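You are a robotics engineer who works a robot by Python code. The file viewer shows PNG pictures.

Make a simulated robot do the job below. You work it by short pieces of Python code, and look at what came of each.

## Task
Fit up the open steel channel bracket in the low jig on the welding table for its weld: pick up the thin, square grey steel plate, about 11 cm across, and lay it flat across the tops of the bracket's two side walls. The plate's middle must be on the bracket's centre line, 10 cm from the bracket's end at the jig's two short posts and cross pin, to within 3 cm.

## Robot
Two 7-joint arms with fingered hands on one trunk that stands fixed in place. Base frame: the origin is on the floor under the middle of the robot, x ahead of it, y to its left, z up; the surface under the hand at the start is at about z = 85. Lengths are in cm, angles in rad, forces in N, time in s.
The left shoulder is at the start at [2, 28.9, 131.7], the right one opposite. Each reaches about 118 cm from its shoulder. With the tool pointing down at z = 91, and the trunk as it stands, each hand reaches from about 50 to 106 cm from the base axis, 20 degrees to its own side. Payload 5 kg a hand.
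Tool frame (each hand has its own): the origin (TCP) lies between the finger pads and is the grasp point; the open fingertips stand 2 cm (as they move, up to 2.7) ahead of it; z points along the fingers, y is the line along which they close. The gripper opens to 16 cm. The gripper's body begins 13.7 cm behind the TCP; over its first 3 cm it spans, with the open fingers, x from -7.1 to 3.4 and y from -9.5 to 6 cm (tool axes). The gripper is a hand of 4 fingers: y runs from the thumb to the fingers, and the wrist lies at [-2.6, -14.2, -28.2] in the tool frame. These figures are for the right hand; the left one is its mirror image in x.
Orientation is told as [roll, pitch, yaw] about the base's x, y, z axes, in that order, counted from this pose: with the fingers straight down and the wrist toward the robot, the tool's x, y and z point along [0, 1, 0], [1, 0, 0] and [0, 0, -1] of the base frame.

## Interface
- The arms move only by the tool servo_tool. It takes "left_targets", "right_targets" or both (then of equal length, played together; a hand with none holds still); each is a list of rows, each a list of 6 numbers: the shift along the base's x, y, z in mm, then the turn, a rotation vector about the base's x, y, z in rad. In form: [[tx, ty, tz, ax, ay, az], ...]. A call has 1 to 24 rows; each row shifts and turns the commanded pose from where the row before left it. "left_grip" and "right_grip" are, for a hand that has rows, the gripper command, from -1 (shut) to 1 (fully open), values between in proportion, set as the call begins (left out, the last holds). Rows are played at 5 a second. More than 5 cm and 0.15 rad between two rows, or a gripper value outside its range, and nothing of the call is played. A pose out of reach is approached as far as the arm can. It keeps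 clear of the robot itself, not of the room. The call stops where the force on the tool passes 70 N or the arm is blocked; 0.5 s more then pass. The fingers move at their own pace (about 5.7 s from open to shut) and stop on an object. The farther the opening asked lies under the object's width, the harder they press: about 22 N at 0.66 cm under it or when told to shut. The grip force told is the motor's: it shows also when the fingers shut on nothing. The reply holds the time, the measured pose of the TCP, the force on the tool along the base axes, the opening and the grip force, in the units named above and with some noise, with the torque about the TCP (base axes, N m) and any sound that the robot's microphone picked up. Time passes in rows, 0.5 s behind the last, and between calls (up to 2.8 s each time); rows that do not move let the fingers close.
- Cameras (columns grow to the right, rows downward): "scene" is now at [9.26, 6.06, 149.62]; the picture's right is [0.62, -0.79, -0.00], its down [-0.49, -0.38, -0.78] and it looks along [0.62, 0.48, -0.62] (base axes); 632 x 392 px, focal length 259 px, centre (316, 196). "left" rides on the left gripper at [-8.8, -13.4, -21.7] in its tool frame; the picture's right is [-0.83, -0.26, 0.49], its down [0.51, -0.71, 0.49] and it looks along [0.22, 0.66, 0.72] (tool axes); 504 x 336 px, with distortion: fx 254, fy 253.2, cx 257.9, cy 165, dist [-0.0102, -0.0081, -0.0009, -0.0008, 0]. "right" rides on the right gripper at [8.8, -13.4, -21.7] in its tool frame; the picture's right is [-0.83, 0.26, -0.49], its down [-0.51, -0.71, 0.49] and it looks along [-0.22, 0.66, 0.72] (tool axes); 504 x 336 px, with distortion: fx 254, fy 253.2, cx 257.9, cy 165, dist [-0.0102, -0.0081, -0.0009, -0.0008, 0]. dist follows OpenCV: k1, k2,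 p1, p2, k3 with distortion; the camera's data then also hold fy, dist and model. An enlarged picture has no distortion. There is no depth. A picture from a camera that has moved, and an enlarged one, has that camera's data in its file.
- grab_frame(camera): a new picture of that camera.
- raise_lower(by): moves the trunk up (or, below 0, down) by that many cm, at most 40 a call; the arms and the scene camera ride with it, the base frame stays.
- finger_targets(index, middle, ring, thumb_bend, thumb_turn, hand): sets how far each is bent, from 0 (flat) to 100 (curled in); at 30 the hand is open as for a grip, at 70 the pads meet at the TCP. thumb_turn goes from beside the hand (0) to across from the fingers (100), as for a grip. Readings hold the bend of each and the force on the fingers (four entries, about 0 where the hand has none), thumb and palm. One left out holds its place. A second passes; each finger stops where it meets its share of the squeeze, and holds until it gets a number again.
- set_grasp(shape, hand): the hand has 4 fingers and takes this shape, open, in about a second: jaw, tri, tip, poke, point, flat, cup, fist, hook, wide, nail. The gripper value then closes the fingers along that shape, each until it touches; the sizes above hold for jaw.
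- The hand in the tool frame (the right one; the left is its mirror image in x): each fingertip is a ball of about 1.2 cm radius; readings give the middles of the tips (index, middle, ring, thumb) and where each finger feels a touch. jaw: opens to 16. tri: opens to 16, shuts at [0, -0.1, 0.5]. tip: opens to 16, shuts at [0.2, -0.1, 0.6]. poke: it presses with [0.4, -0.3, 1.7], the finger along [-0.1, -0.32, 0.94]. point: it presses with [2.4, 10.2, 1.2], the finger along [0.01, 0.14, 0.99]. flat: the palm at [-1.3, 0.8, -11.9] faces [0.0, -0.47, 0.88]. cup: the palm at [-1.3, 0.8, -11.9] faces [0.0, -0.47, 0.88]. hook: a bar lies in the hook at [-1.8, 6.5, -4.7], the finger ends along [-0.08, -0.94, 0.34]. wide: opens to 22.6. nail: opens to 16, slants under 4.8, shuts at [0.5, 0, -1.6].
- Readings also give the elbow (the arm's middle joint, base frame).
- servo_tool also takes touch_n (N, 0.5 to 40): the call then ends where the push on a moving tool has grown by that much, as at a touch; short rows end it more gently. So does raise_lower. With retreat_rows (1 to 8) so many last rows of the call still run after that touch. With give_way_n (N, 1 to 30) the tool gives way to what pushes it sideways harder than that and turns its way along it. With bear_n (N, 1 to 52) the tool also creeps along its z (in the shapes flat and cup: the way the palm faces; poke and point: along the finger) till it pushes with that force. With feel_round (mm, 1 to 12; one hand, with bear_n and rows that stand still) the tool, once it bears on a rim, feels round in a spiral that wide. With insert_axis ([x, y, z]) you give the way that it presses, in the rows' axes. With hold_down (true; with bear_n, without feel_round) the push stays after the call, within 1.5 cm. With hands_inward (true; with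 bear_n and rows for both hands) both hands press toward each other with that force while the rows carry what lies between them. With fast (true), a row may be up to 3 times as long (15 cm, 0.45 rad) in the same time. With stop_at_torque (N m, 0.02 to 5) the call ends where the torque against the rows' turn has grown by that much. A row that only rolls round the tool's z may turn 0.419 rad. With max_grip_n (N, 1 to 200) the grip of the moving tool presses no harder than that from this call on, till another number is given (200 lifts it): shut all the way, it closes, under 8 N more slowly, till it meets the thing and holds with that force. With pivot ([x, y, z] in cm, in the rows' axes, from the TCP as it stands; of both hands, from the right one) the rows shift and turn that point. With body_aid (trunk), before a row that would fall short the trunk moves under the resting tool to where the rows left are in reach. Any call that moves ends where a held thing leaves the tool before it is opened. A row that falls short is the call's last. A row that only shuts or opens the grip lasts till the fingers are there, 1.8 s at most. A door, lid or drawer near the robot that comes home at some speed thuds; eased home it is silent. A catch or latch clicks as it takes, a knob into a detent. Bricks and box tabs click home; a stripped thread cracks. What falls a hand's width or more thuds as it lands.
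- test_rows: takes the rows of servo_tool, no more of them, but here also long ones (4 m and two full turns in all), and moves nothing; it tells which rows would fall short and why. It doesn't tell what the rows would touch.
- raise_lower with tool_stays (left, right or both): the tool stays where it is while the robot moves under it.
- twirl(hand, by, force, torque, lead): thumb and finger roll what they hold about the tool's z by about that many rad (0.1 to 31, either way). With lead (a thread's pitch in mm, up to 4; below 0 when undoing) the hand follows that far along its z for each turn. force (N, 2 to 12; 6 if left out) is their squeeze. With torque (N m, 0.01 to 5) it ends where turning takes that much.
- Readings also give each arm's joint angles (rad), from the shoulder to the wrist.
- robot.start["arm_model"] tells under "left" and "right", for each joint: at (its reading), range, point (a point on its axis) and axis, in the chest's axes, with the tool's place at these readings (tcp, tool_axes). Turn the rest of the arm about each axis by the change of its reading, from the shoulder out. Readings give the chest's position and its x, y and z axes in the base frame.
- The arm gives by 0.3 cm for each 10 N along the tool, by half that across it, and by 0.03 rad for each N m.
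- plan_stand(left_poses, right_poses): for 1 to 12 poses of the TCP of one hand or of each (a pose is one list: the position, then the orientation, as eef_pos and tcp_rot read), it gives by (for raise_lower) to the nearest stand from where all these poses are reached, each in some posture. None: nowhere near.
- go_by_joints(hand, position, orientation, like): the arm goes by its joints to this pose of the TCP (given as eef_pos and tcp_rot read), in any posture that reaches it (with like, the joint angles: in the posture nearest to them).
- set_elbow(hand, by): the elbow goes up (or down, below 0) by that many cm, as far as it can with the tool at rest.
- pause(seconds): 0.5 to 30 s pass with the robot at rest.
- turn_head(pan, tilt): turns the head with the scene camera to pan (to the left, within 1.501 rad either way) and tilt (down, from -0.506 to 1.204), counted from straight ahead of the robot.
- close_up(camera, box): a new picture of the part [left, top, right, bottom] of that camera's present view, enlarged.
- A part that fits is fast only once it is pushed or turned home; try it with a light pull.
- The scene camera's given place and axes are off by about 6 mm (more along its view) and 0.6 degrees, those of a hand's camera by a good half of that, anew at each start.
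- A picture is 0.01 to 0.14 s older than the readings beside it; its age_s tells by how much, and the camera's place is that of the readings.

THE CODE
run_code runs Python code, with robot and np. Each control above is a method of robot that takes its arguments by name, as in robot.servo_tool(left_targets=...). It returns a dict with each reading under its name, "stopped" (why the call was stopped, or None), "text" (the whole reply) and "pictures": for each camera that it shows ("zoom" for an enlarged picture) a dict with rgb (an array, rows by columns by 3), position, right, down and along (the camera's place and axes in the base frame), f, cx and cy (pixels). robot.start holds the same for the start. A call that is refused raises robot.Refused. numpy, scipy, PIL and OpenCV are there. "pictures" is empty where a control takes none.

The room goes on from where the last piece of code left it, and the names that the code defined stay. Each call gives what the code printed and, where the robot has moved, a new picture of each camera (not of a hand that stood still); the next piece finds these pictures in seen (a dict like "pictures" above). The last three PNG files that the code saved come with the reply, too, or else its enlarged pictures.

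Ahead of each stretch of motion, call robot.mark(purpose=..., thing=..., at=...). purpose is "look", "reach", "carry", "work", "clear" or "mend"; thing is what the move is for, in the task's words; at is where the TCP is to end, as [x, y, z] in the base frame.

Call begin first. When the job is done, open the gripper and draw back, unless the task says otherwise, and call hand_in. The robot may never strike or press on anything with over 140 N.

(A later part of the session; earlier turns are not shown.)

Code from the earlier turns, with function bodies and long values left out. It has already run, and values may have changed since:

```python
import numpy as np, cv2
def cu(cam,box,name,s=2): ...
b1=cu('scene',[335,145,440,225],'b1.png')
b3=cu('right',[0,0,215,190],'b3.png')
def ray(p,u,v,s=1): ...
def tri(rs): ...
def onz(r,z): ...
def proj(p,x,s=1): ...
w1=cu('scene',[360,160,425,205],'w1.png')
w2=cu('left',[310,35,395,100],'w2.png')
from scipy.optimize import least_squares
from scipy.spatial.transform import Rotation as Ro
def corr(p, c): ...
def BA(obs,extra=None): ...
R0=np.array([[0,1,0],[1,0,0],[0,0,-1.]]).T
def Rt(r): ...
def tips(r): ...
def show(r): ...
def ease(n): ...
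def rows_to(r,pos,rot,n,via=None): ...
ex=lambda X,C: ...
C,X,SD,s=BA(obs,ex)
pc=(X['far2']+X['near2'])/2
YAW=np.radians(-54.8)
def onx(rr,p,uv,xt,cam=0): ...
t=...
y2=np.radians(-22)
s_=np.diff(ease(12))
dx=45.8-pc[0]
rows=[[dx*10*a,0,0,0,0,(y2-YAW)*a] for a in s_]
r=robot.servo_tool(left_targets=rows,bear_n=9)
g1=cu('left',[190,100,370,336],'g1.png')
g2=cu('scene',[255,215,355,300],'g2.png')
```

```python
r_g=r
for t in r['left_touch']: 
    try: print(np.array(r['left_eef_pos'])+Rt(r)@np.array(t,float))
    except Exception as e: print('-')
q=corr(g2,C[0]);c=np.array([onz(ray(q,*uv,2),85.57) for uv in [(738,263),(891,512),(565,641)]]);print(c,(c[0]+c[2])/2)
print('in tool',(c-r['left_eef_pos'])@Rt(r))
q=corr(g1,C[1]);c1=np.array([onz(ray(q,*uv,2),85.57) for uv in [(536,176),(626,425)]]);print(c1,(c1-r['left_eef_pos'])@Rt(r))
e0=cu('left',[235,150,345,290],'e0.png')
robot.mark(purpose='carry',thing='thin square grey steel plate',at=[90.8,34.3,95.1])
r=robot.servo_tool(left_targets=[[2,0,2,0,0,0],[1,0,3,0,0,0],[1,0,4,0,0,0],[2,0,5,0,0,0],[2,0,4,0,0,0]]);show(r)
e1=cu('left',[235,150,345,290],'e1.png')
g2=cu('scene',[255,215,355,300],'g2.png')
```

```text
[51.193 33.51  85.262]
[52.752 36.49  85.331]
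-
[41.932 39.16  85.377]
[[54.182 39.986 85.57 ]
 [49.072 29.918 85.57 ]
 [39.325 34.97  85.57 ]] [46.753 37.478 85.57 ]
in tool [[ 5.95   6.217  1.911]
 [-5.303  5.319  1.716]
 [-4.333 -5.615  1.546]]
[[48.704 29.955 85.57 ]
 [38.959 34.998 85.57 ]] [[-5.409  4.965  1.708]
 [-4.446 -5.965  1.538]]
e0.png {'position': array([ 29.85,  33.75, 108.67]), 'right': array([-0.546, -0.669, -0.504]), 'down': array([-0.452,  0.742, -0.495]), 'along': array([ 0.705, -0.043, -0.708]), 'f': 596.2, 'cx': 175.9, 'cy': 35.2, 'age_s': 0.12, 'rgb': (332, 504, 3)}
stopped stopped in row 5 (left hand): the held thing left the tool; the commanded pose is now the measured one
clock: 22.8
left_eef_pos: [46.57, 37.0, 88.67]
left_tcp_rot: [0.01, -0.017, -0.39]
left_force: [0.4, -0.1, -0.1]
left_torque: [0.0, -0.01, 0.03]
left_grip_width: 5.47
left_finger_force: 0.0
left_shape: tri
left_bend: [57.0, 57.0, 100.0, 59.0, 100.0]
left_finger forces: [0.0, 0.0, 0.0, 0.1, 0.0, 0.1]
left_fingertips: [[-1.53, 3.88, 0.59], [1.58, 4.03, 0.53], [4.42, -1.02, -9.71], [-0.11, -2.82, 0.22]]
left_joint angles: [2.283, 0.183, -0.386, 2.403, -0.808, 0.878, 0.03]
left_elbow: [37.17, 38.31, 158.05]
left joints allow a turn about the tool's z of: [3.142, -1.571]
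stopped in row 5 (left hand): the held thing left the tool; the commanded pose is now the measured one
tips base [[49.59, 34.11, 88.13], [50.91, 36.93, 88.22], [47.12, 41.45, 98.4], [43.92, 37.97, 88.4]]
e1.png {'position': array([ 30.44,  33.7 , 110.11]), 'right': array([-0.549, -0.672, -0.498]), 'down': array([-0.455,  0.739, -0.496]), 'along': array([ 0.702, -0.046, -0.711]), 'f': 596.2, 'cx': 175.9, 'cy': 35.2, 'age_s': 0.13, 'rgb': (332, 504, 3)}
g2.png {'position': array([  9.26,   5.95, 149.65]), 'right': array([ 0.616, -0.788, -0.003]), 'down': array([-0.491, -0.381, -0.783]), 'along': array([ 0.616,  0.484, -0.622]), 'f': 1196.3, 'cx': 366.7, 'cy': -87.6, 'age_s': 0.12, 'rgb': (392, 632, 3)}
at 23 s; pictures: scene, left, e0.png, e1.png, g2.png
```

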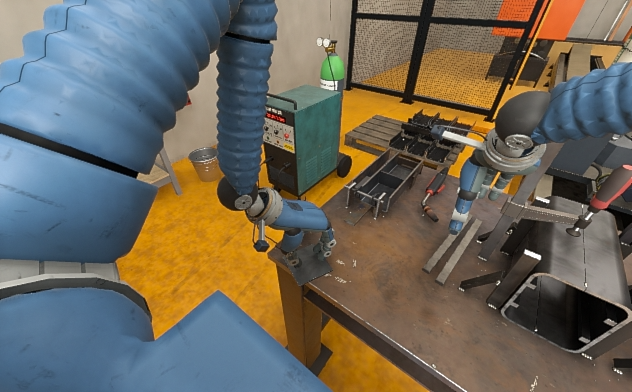

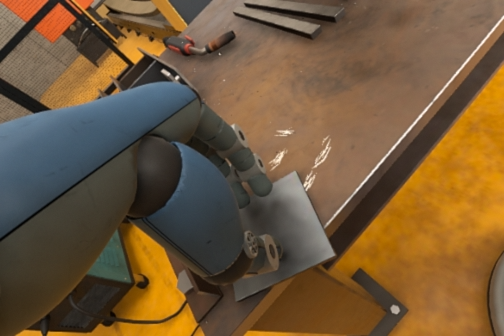

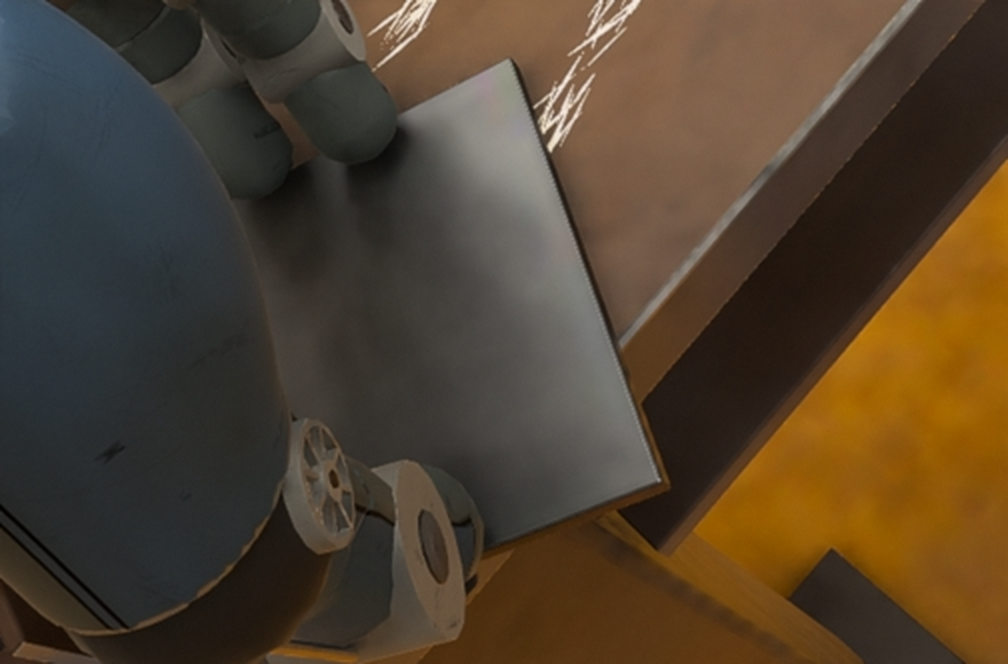

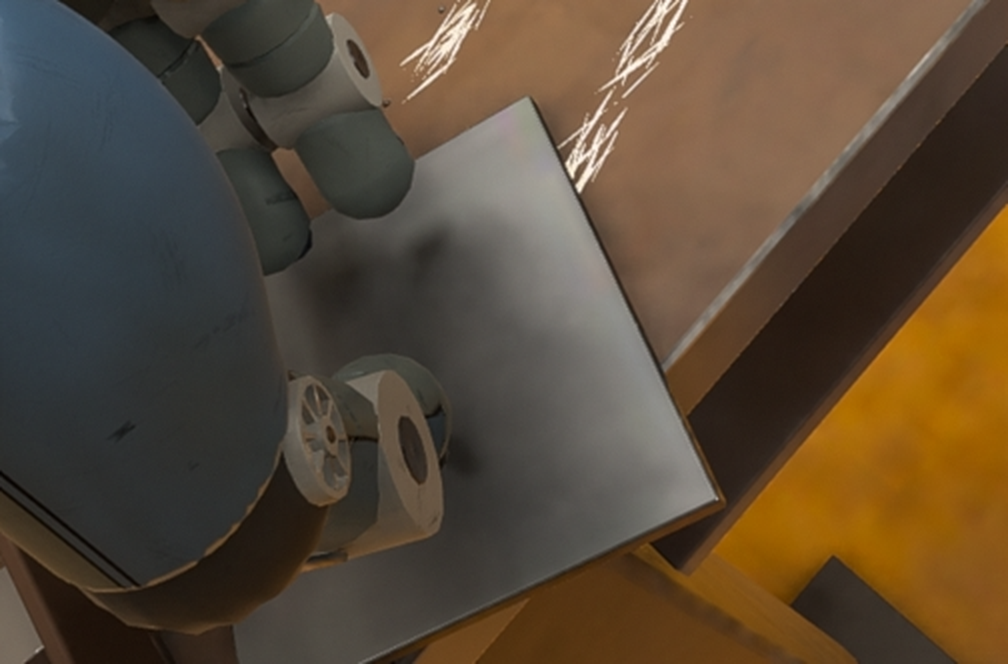

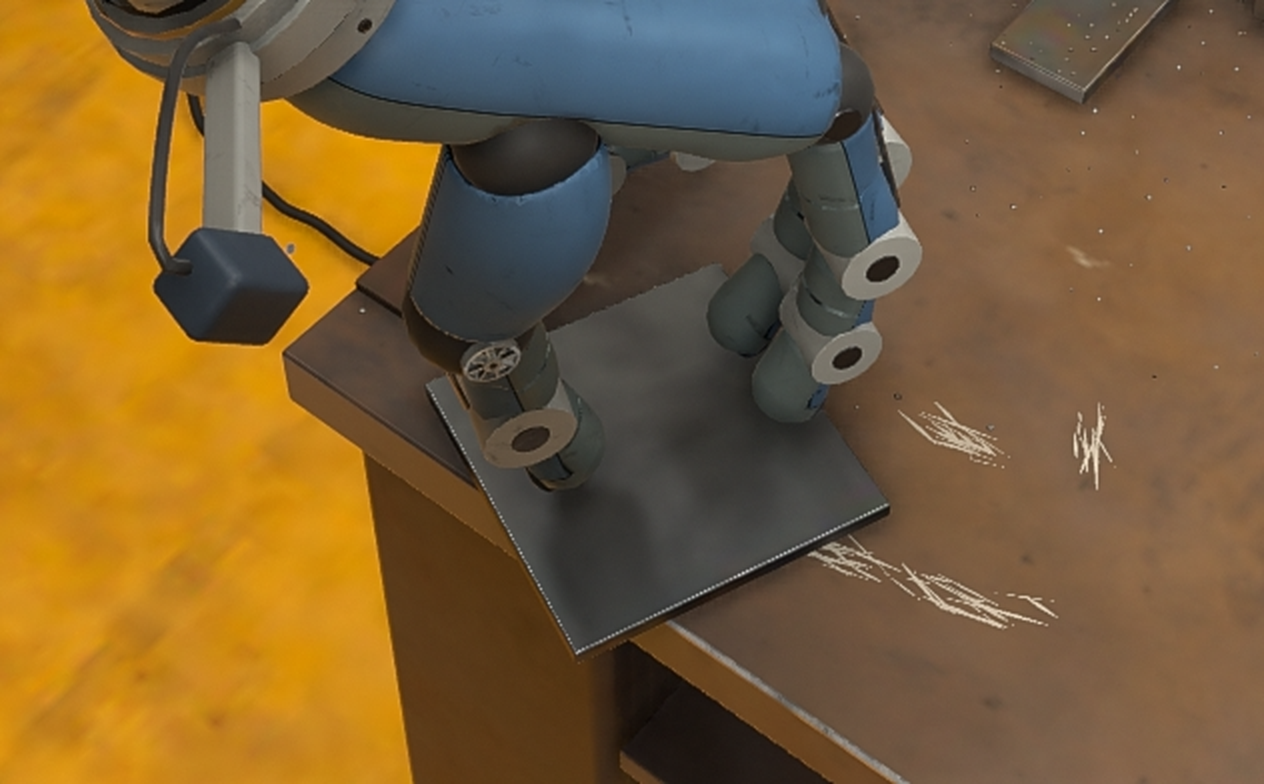

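```python
q=corr(g2,C[0]);c=np.array([onz(ray(q,*uv,2),85.57) for uv in [(721,263),(890,505),(577,654),(426,385)]]);print(c,c.mean(0))
for i in range(4):
    d=c[(i+1)%4]-c[i];print(np.linalg.norm(d).round(2),np.degrees(np.arctan2(d[1],d[0])).round(1),(c[(i+1)%4]+c[i])/2)
q=corr(e1,C[1]);c1=np.array([onz(ray(q,*uv,2),85.57) for uv in [(530,96),(722,501),(360,660)]]);print(c1)
print('table edge',onz(ray(q,668,368,2),84.97),onz(ray(q,985,0,2),84.97))
robot.mark(purpose='mend',thing='thin square grey steel plate',at=[44.3,38.8,86.0])
r=robot.finger_targets(hand='left',index=30,middle=92,thumb_bend=50);show(r)
```

```text
[[53.804 40.47  85.57 ]
 [49.255 30.115 85.57 ]
 [39.206 34.423 85.57 ]
 [43.661 44.872 85.57 ]] [46.482 37.47  85.57 ]
11.31 -113.7 [51.53  35.292 85.57 ]
10.93 156.8 [44.231 32.269 85.57 ]
11.36 66.9 [41.434 39.648 85.57 ]
11.06 -23.5 [48.732 42.671 85.57 ]
[[49.081 30.028 85.57 ]
 [38.9   34.369 85.57 ]
 [42.402 42.156 85.57 ]]
table edge [41.788 33.04  84.97 ] [41.865 22.19  84.97 ]
stopped None
clock: 24.8
left_eef_pos: [46.57, 36.88, 88.69]
left_tcp_rot: [0.01, -0.018, -0.39]
left_force: [-0.3, 0.1, -0.1]
left_mean force: [0.07, 0.08, -0.04]
left_torque: [0.02, 0.01, 0.02]
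left_grip_width: 10.63
left_finger_force: 0.1
left_shape: fingers
left_bend: [41.0, 76.0, 95.0, 52.0, 100.0]
left_finger forces: [0.1, 0.0, 0.0, 0.0, 0.0, 0.1]
left_fingertips: [[-1.05, 6.78, 0.82], [1.78, -0.34, -1.3], [4.45, -1.14, -8.65], [0.27, -5.29, 0.49]]
left_joint angles: [2.283, 0.183, -0.386, 2.405, -0.808, 0.88, 0.028]
left_elbow: [37.17, 38.31, 158.05]
tips base [[52.46, 33.33, 87.98], [46.91, 38.65, 90.0], [47.03, 41.41, 97.36], [41.79, 39.14, 88.11]]
at 25 s; pictures: scene, left
```

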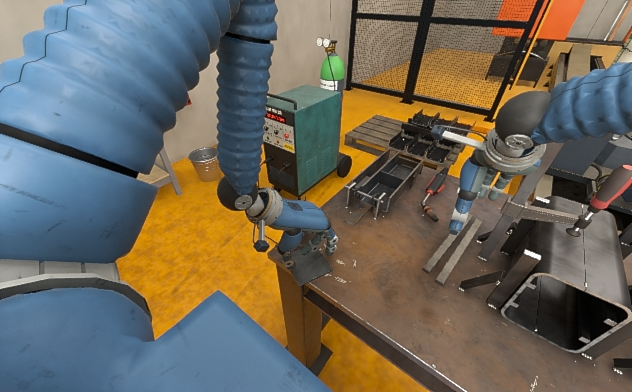

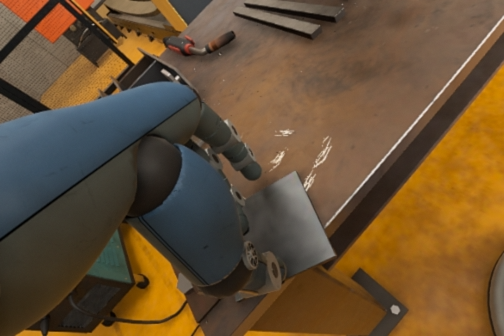

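```python
pc=np.array([46.32,37.42,85.57]);PY=np.radians(-23.4)
pu=np.array([np.cos(PY),np.sin(PY),0]);pv=np.array([-np.sin(PY),np.cos(PY),0])
def pose_for(idx,th,idx_w,drop):
    # hand pose with the index tip at idx_w, the thumb 'drop' lower, the pinch along pu
    idx=np.array(idx);th=np.array(th)
    def RR(x): return Ro.from_euler('z',x[0])*Ro.from_euler('y',x[1])
    def f(x):
        v=RR(x).apply(R0@(idx-th));return [v@pv,v[2]-drop]
    x=least_squares(f,[PY,0]).x
    return idx_w-RR(x).apply(R0@idx),RR(x).as_euler('xyz')
iw=pc+pu*(5.5+1.0+0.5);iw[2]=88.1
pos,rot=pose_for([-1.1,9.14,.49],[.27,-5.4,.49],iw,1.2);print(pos,rot)
rows=rows_to(r,pos,rot,6,via=[[pos[0],pos[1],88.7]])
t=robot.test_rows(left_targets=rows+[[-8,3,-20,0,0,0],[0,0,20,0,0,0]]);print(t['text'])
if 'every row' in t['text']:
    r=robot.servo_tool(left_targets=rows);show(r)
    print('tips in plate frame',(tips(r)-pc)@np.array([pu,pv,[0,0,1]]).T)
    e1=cu('left',[215,130,355,310],'e1.png')
    g2=cu('scene',[255,215,355,300],'g2.png')
```

```text
[44.383 38.513 87.834] [ 0.    -0.083 -0.314]
every row is in reach
left fingertips at the last pose, as now bent (base frame): [[49.8, 35.8, 87.6], [43.7, 40.7, 89.1], [43.2, 43.7, 96.4], [38.7, 40.8, 86.9]]
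stopped None
clock: 26.7
left_eef_pos: [44.39, 38.6, 87.84]
left_tcp_rot: [0.001, -0.077, -0.312]
left_force: [0.1, -1.0, 0.2]
left_torque: [0.01, 0.0, -0.03]
left_grip_width: 12.55
left_finger_force: 0.0
left_shape: fingers
left_bend: [32.0, 86.0, 95.0, 47.0, 100.0]
left_finger forces: [0.2, 0.0, 0.0, 0.0, 0.0, 0.0]
left_fingertips: [[-1.01, 8.57, 0.68], [1.62, -2.55, -4.63], [4.45, -1.14, -8.65], [0.46, -5.32, 0.47]]
left_joint angles: [2.232, 0.265, -0.431, 2.452, -0.771, 1.025, -0.049]
left_elbow: [37.65, 42.0, 155.53]
left joints allow a turn about the tool's z of: [3.316, -0.175]
tips base [[52.26, 35.0, 87.82], [42.13, 41.03, 92.26], [44.04, 43.38, 96.38], [39.52, 40.66, 86.96]]
tips in plate frame [[ 6.414  0.139  2.25 ]
 [-5.281  1.645  6.692]
 [-4.461  4.564 10.811]
 [-7.528  0.268  1.393]]
e1.png {'position': array([ 27.36,  34.8 , 108.45]), 'right': array([-0.468, -0.727, -0.503]), 'down': array([-0.48 ,  0.686, -0.546]), 'along': array([ 0.742, -0.014, -0.67 ]), 'f': 463.0, 'cx': 201.7, 'cy': 63.9, 'age_s': 0.127, 'rgb': (332, 504, 3)}
g2.png {'position': array([  9.24,   5.98, 149.65]), 'right': array([ 0.616, -0.788, -0.003]), 'down': array([-0.491, -0.382, -0.783]), 'along': array([ 0.616,  0.484, -0.622]), 'f': 1196.3, 'cx': 366.7, 'cy': -87.6, 'age_s': 0.11, 'rgb': (392, 632, 3)}
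at 27 s; pictures: scene, left, e1.png, g2.png
```

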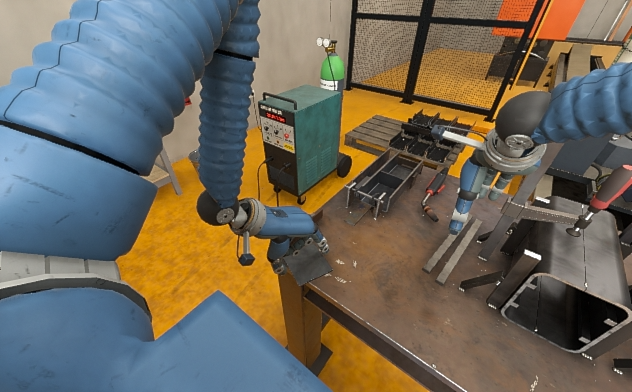

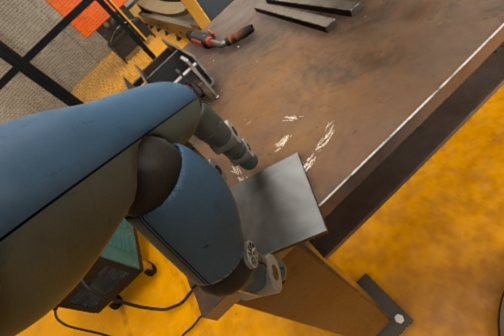

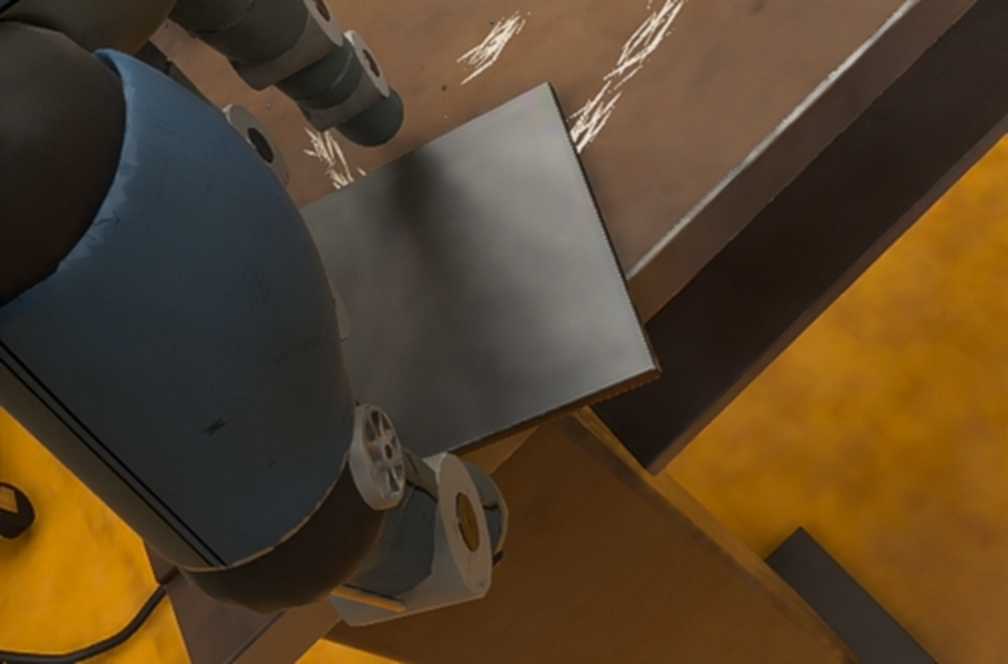

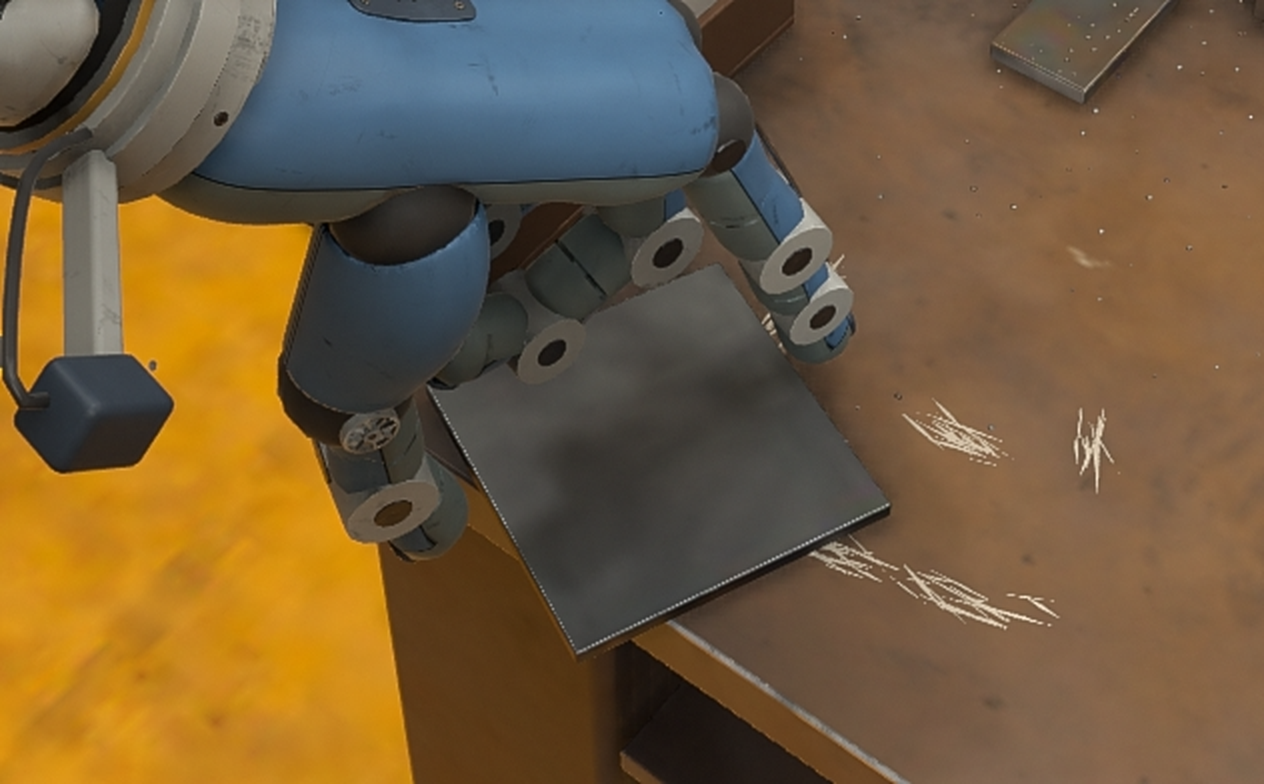

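```python
F=np.array([pu,pv,[0,0,1]]).T
q=corr(e1,C[1]);c1=np.array([onz(ray(q,*uv,2),85.57) for uv in [(549,81),(660,369),(455,449),(303,208)]]);print(c1,(c1-pc)@F)
q=corr(g2,C[0]);c=np.array([onz(ray(q,*uv,2),85.57) for uv in [(721,263),(890,505),(577,654),(426,385)]]);print((c-pc)@F)
print((tips(r)-pc)@F)
```

```text
[[49.122 29.975 85.57 ]
 [38.888 34.278 85.57 ]
 [41.356 39.906 85.57 ]
 [53.119 39.439 85.57 ]] [[ 5.529 -5.72   0.   ]
 [-5.573 -5.835  0.   ]
 [-5.543  0.31   0.   ]
 [ 5.439  4.553  0.   ]]
[[ 5.63   5.775  0.   ]
 [ 5.568 -5.532  0.   ]
 [-5.363 -5.571  0.   ]
 [-5.426  5.784  0.   ]]
[[ 6.414  0.139  2.25 ]
 [-5.281  1.645  6.692]
 [-4.461  4.564 10.811]
 [-7.528  0.268  1.393]]
at 27 s; pictures: none, as the robot has not moved
```

```python
iw=pc+pu*6.75-0.05*pv;iw[2]=87.0
ft=np.array(r['left_fingertips'])
pos,rot=pose_for(ft[0],ft[3],iw,1.2);print(pos,rot)
rows=rows_to(r,pos,rot,3)
rows+=[[0,0,z,0,0,0] for z in(-3,-3,-2,-1.5,-1.5,-1.5,-1.5)]
r=robot.servo_tool(left_targets=rows,touch_n=7);show(r)
print('tips in plate frame',(tips(r)-pc)@F)
e1=cu('left',[215,130,355,310],'e1.png')
g2=cu('scene',[255,215,355,300],'g2.png')
```

```text
[44.592 38.219 86.807] [ 0.    -0.102 -0.303]
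stopped None
clock: 29.5
left_eef_pos: [44.73, 38.21, 85.6]
left_tcp_rot: [0.004, -0.113, -0.305]
left_force: [1.4, -1.3, 3.6]
left_torque: [-0.07, -0.18, -0.01]
left_grip_width: 12.98
left_finger_force: 1.5
left_shape: fingers
left_bend: [31.0, 92.0, 95.0, 47.0, 100.0]
left_finger forces: [2.4, 0.0, 0.1, 0.0, 0.0, 0.0]
left_fingertips: [[-0.92, 9.1, 0.52], [1.59, -2.16, -6.8], [4.45, -1.14, -8.65], [0.46, -5.32, 0.47]]
left_touch: [[-1.01, 8.88, 1.54], -, -, -]
left_joint angles: [2.149, 0.293, -0.393, 2.433, -0.724, 1.105, -0.101]
left_elbow: [39.56, 43.02, 152.38]
left joints allow a turn about the tool's z of: [3.491, -0.349]
tips base [[53.14, 34.6, 86.11], [42.42, 40.58, 92.12], [44.04, 43.06, 94.08], [39.88, 40.22, 84.53]]
tips in plate frame [[ 7.374  0.12   0.536]
 [-4.832  1.347  6.549]
 [-4.328  4.268  8.514]
 [-7.026  0.013 -1.035]]
e1.png {'position': array([ 27.08,  34.37, 105.56]), 'right': array([-0.443, -0.734, -0.515]), 'down': array([-0.468,  0.679, -0.565]), 'along': array([ 0.764, -0.009, -0.645]), 'f': 463.0, 'cx': 201.7, 'cy': 63.9, 'age_s': 0.124, 'rgb': (332, 504, 3)}
g2.png {'position': array([  9.25,   5.95, 149.66]), 'right': array([ 0.616, -0.788, -0.003]), 'down': array([-0.491, -0.381, -0.783]), 'along': array([ 0.616,  0.484, -0.622]), 'f': 1196.3, 'cx': 366.7, 'cy': -87.6, 'age_s': 0.107, 'rgb': (392, 632, 3)}
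at 29 s; pictures: scene, left, e1.png, g2.png
```

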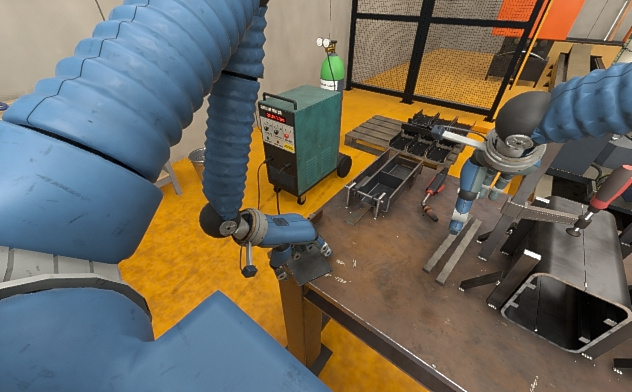

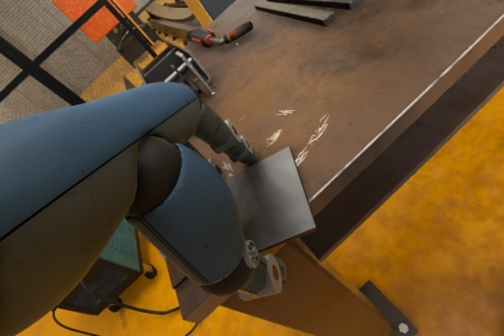

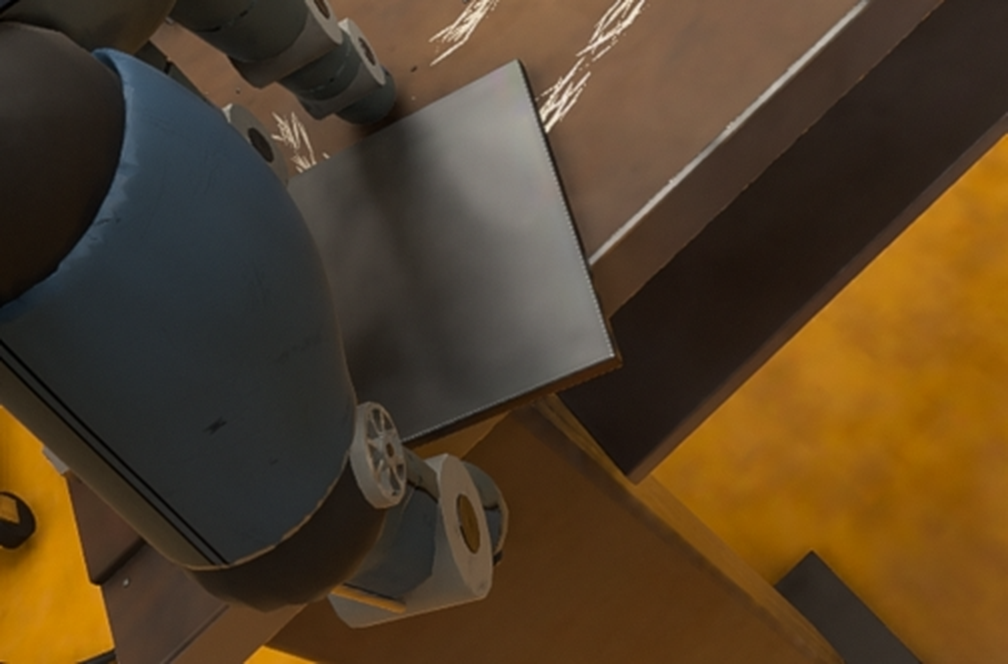

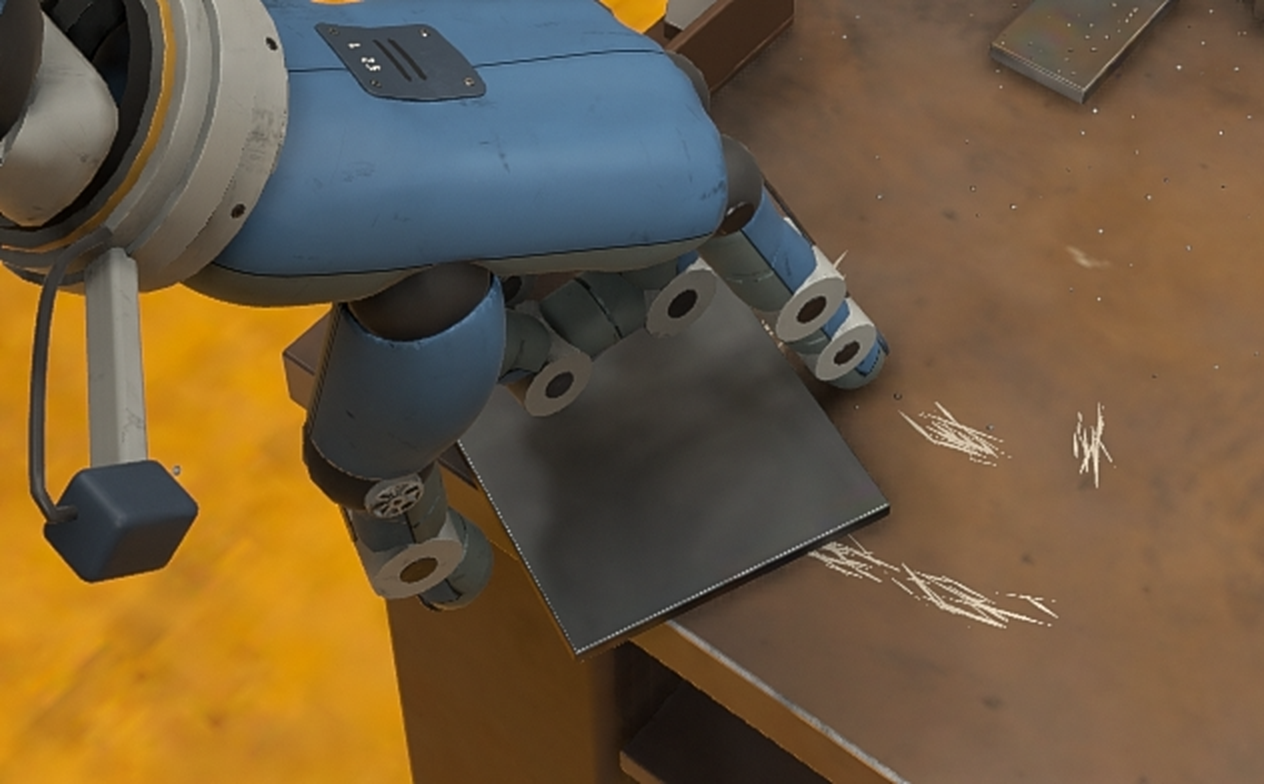

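```python
d=-1.0*pu-0.1*pv+np.array([0,0,-0.1])
r=robot.servo_tool(left_targets=[[*(d*10*a),0,0,0] for a in np.diff(ease(4))]);show(r)
print('tips in plate frame',(tips(r)-pc)@F)
if ((tips(r)-pc)@F)[0,0]<6.75:
    r=robot.finger_targets(hand='left',index=45,thumb_bend=68);show(r)
    print('tips in plate frame',(tips(r)-pc)@F)
e1=cu('left',[215,130,355,310],'e1.png')
g2=cu('scene',[255,215,355,300],'g2.png')
```

```text
stopped None
clock: 31.0
left_eef_pos: [43.63, 38.27, 85.55]
left_tcp_rot: [0.001, -0.115, -0.307]
left_force: [3.4, -2.8, 4.7]
left_torque: [-0.11, -0.33, -0.09]
left_grip_width: 13.07
left_finger_force: 2.2
left_shape: fingers
left_bend: [30.0, 92.0, 95.0, 46.0, 100.0]
left_finger forces: [4.9, 0.0, 0.0, 0.0, 0.0, 0.0]
left_fingertips: [[-0.92, 9.18, 0.47], [1.59, -2.16, -6.8], [4.45, -1.14, -8.65], [0.46, -5.32, 0.47]]
left_touch: [[-0.81, 8.56, 1.24], -, -, -]
left_joint angles: [2.14, 0.309, -0.407, 2.443, -0.742, 1.127, -0.115]
left_elbow: [39.2, 43.78, 151.56]
left joints allow a turn about the tool's z of: [3.491, -0.349]
tips base [[52.1, 34.62, 86.14], [41.32, 40.66, 92.06], [42.95, 43.15, 94.02], [38.78, 40.29, 84.47]]
tips in plate frame [[ 6.413 -0.274  0.566]
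 [-5.878  0.991  6.489]
 [-5.371  3.915  8.446]
 [-8.057 -0.36  -1.097]]
stopped None
clock: 32.4
left_eef_pos: [43.49, 38.57, 85.43]
left_tcp_rot: [0.0, -0.11, -0.301]
left_force: [-3.2, 2.2, 0.6]
left_mean force: [-0.64, 0.58, 1.96]
left_torque: [-0.13, -0.19, 0.08]
left_grip_width: 11.35
left_finger_force: 11.0
left_shape: fingers
left_bend: [27.0, 92.0, 95.0, 66.0, 100.0]
left_finger forces: [9.8, 0.0, 0.0, 0.0, 13.7, 0.1]
left_fingertips: [[-1.32, 10.01, 0.16], [1.59, -2.16, -6.8], [4.45, -1.14, -8.65], [-0.06, -2.84, 0.58]]
left_touch: [[-1.19, 9.22, 0.73], -, -, [-0.13, -1.75, 0.14]]
left_joint angles: [2.136, 0.309, -0.407, 2.443, -0.737, 1.126, -0.115]
left_elbow: [39.29, 43.84, 151.75]
tips base [[52.62, 34.35, 86.37], [41.2, 40.95, 91.95], [42.82, 43.44, 93.9], [40.84, 39.33, 84.54]]
tips in plate frame [[ 6.997 -0.312  0.8  ]
 [-6.101  1.202  6.382]
 [-5.602  4.133  8.333]
 [-5.791 -0.424 -1.028]]
e1.png {'position': array([ 26.  ,  34.72, 105.31]), 'right': array([-0.443, -0.736, -0.512]), 'down': array([-0.471,  0.677, -0.565]), 'along': array([ 0.763, -0.009, -0.647]), 'f': 463.0, 'cx': 201.7, 'cy': 63.9, 'age_s': 0.135, 'rgb': (332, 504, 3)}
g2.png {'position': array([  9.18,   6.01, 149.66]), 'right': array([ 0.616, -0.788, -0.002]), 'down': array([-0.491, -0.382, -0.783]), 'along': array([ 0.616,  0.484, -0.622]), 'f': 1196.3, 'cx': 366.7, 'cy': -87.6, 'age_s': 0.118, 'rgb': (392, 632, 3)}
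at 32 s; pictures: scene, left, e1.png, g2.png
```

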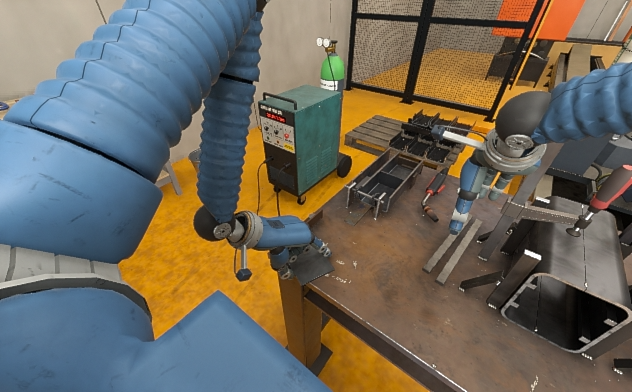

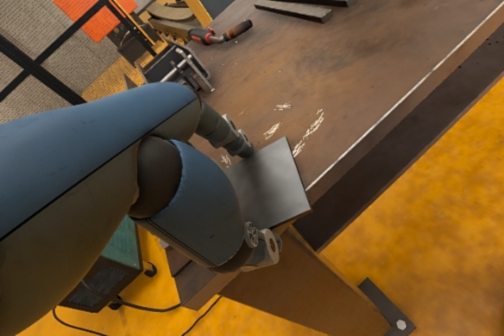

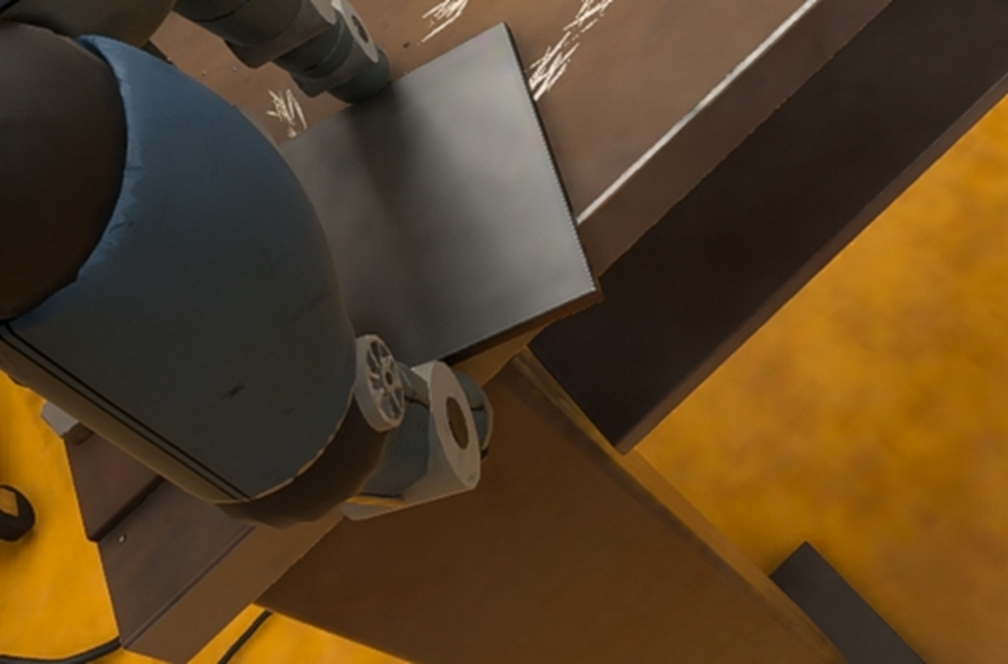

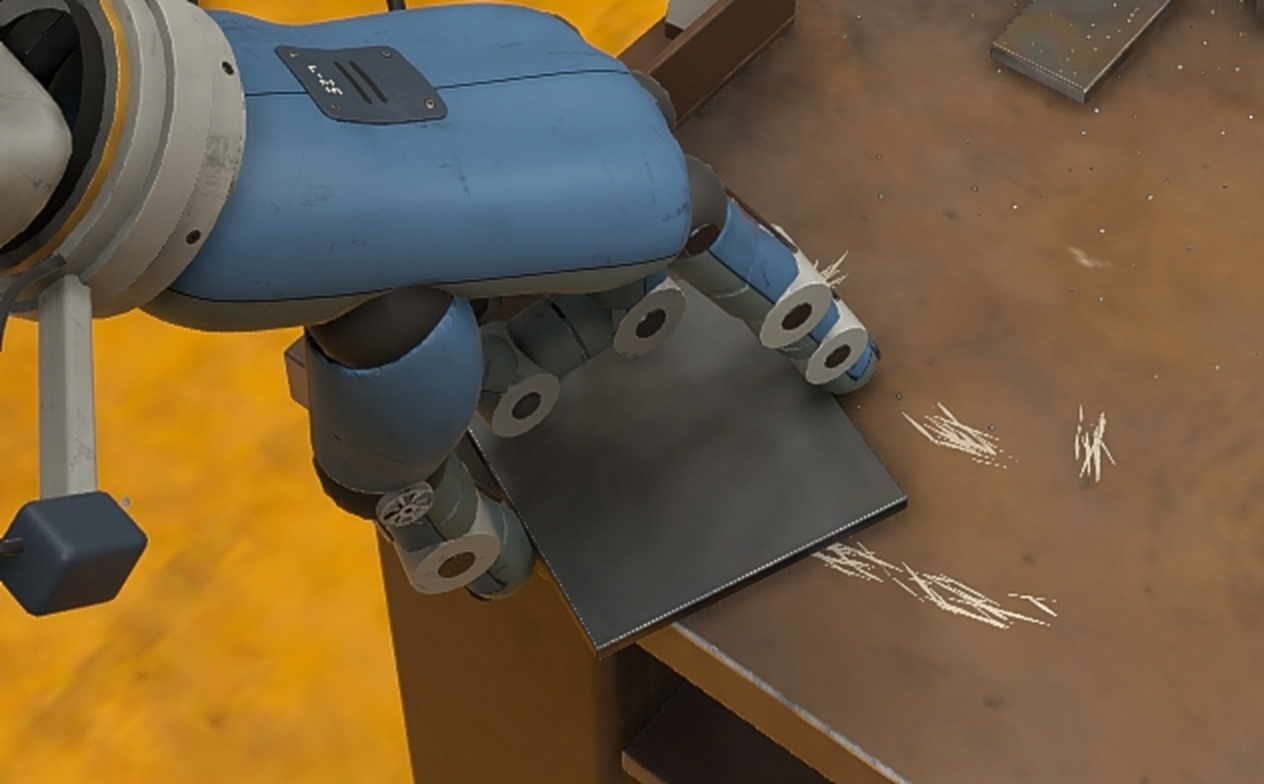

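```python
def st(r):
    print(r['stopped'],'pos',r['left_eef_pos'],r['left_tcp_rot'],'F',r['left_force'],r.get('left_mean force'),'T',r['left_torque'])
    print(' bend',r['left_bend'],'ff',r['left_finger forces'],r['left_finger_force'],'tips',r['left_fingertips'][0],r['left_fingertips'][3],'touch',r['left_touch'])
    print(' in plate frame',((tips(r)-pc)@F)[[0,3]].round(2).tolist())
r=robot.finger_targets(hand='left',index=55);st(r)
```

```text
None pos [43.42, 38.47, 85.29] [0.0, -0.108, -0.303] F [-6.5, 2.5, 1.5] [-5.46, 2.25, 0.86] T [-0.08, -0.2, -0.01]
 bend [27.0, 92.0, 95.0, 66.0, 100.0] ff [6.7, 0.0, 0.1, 0.1, 12.4, 0.0] 9.1 tips [-1.24, 10.06, 0.1] [-0.09, -2.73, 0.65] touch [[-1.15, 9.31, 0.63], None, None, [-0.03, -1.64, 0.41]]
 in plate frame [[7.01, -0.37, 0.7], [-5.7, -0.56, -1.22]]
at 33 s; pictures: scene
```

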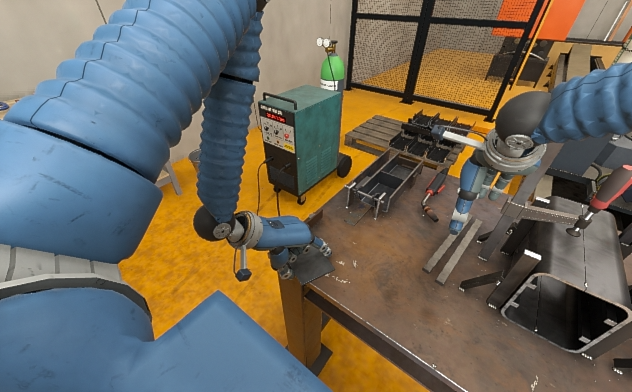

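```python
q=corr(g2,C[0]);c=np.array([onz(ray(q,*uv,2),85.57) for uv in [(907,497),(598,650)]]);print((c-pc)@F)
print(robot.test_rows(left_targets=[[*(-16*pu),0,0,0],[0,0,30,0,0,0]])['text'])
Rr=lambda r: Ro.from_euler('xyz',r['right_tcp_rot']).as_matrix()@R0
for yawd,tiltd in ((70,25),(70,40),(90,30),(60,30)):
    RRr=Ro.from_euler('z',np.radians(yawd))*Ro.from_euler('y',-np.radians(tiltd))
    tcp=np.array([38.8,35.3,85.6])-RRr.apply(R0@np.array([2.4,10.2,1.2]))
    t=robot.test_rows(right_targets=[[*((tcp+[0,0,5]-r['right_eef_pos'])*10),*RRr.as_rotvec()],[0,0,-55,0,0,0]])
    print(yawd,tiltd,tcp,'wrist',tcp+RRr.apply(R0@np.array([-2.6,-14.2,-28.2])),'cam',tcp+RRr.apply(R0@np.array([8.8,-13.4,-21.7])),t['text'])
```

```text
[[ 6.167 -5.513  0.   ]
 [-4.792 -5.733  0.   ]]
every row is in reach
left fingertips at the last pose, as now bent (base frame): [[51.4, 35.0, 89.3], [40.0, 41.5, 94.8], [41.6, 44.0, 96.8], [39.6, 39.8, 87.4]]
70 25 [37.72  25.316 82.377] wrist [ 31.685   1.134 101.934] cam [22.16   8.296 96.381] every row is in reach
right fingertips at the last pose, as now bent (base frame): [[39.4, 33.4, 85.3], [42.3, 32.5, 85.3], [45.0, 31.4, 85.9], [34.7, 17.3, 77.8]]
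70 40 [38.119 26.412 79.963] wrist [30.642 -1.733 92.438] cam [21.568  6.668 87.973] every row is in reach
right fingertips at the last pose, as now bent (base frame): [[39.4, 33.4, 85.0], [42.3, 32.5, 85.0], [44.9, 31.2, 85.5], [35.6, 19.7, 73.3]]
90 30 [41.2   25.867 81.539] wrist [43.8   -0.531 98.861] cam [32.4    3.412 93.632] every row is in reach
right fingertips at the last pose, as now bent (base frame): [[40.0, 33.8, 85.2], [43.0, 33.9, 85.2], [45.9, 33.7, 85.8], [41.1, 17.7, 76.2]]
60 30 [36.162 25.93  81.539] wrist [25.215  1.769 98.861] cam [17.313 10.884 93.632] every row is in reach
right fingertips at the last pose, as now bent (base frame): [[39.1, 33.3, 85.2], [41.8, 31.9, 85.2], [44.2, 30.3, 85.8], [32.1, 18.9, 76.2]]
at 33 s; pictures: scene
```

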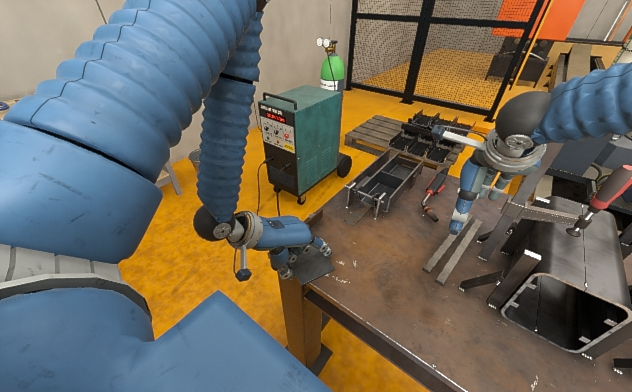

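```python
robot.mark(purpose='mend',thing='thin square grey steel plate',at=(np.array(r['left_eef_pos'])-1.6*pu).tolist())
r=robot.finger_targets(hand='left',thumb_bend=54);st(r)
iu=((tips(r)-pc)@F)[0,0]
L=min(iu-4.85,1.9);print(L)
d=-L*pu+0.3*pv
rows=[[*(d*10*a),0,0,0] for a in np.diff(ease(6))]
t=robot.test_rows(left_targets=rows);print(t['text'])
r=robot.servo_tool(left_targets=rows);st(r)
e1=cu('left',[215,120,355,300],'e1.png')
g2=cu('scene',[255,215,355,300],'g2.png')
```

```text
None pos [43.64, 38.55, 85.34] [0.001, -0.105, -0.304] F [0.6, -1.2, 0.4] [-1.11, 0.44, 0.0] T [-0.06, -0.02, 0.0]
 bend [26.0, 92.0, 95.0, 46.0, 100.0] ff [0.6, 0.0, 0.0, 0.0, 0.0, 0.0] 0.9 tips [-1.2, 10.24, 0.15] [0.07, -5.07, 0.46] touch [[-1.09, 9.22, 0.7], None, None, None]
 in plate frame [[7.36, -0.16, 0.69], [-7.88, -0.48, -1.22]]
1.9
every row is in reach
left fingertips at the last pose, as now bent (base frame): [[51.3, 35.3, 86.3], [39.8, 41.9, 91.8], [41.4, 44.4, 93.8], [37.2, 41.1, 84.3]]
None pos [42.03, 39.55, 85.41] [0.002, -0.114, -0.305] F [1.3, 0.2, 3.8] None T [-0.12, -0.3, -0.04]
 bend [26.0, 92.0, 95.0, 46.0, 100.0] ff [2.5, 0.0, 0.0, 0.1, 0.0, 0.0] 1.0 tips [-1.19, 10.42, -0.1] [0.2, -5.08, 0.48] touch [[-1.19, 10.3, 1.01], None, None, None]
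 in plate frame [[5.63, 0.13, 1.12], [-9.77, -0.06, -1.21]]
e1.png {'position': array([ 24.53,  35.86, 105.41]), 'right': array([-0.443, -0.734, -0.514]), 'down': array([-0.466,  0.679, -0.568]), 'along': array([ 0.766, -0.012, -0.643]), 'f': 463.5, 'cx': 201.9, 'cy': 82.4, 'age_s': 0.129, 'rgb': (332, 504, 3)}
g2.png {'position': array([  9.22,   5.99, 149.66]), 'right': array([ 0.616, -0.788, -0.002]), 'down': array([-0.491, -0.382, -0.783]), 'along': array([ 0.616,  0.484, -0.622]), 'f': 1196.3, 'cx': 366.7, 'cy': -87.6, 'age_s': 0.112, 'rgb': (392, 632, 3)}
at 36 s; pictures: scene, left, e1.png, g2.png
```

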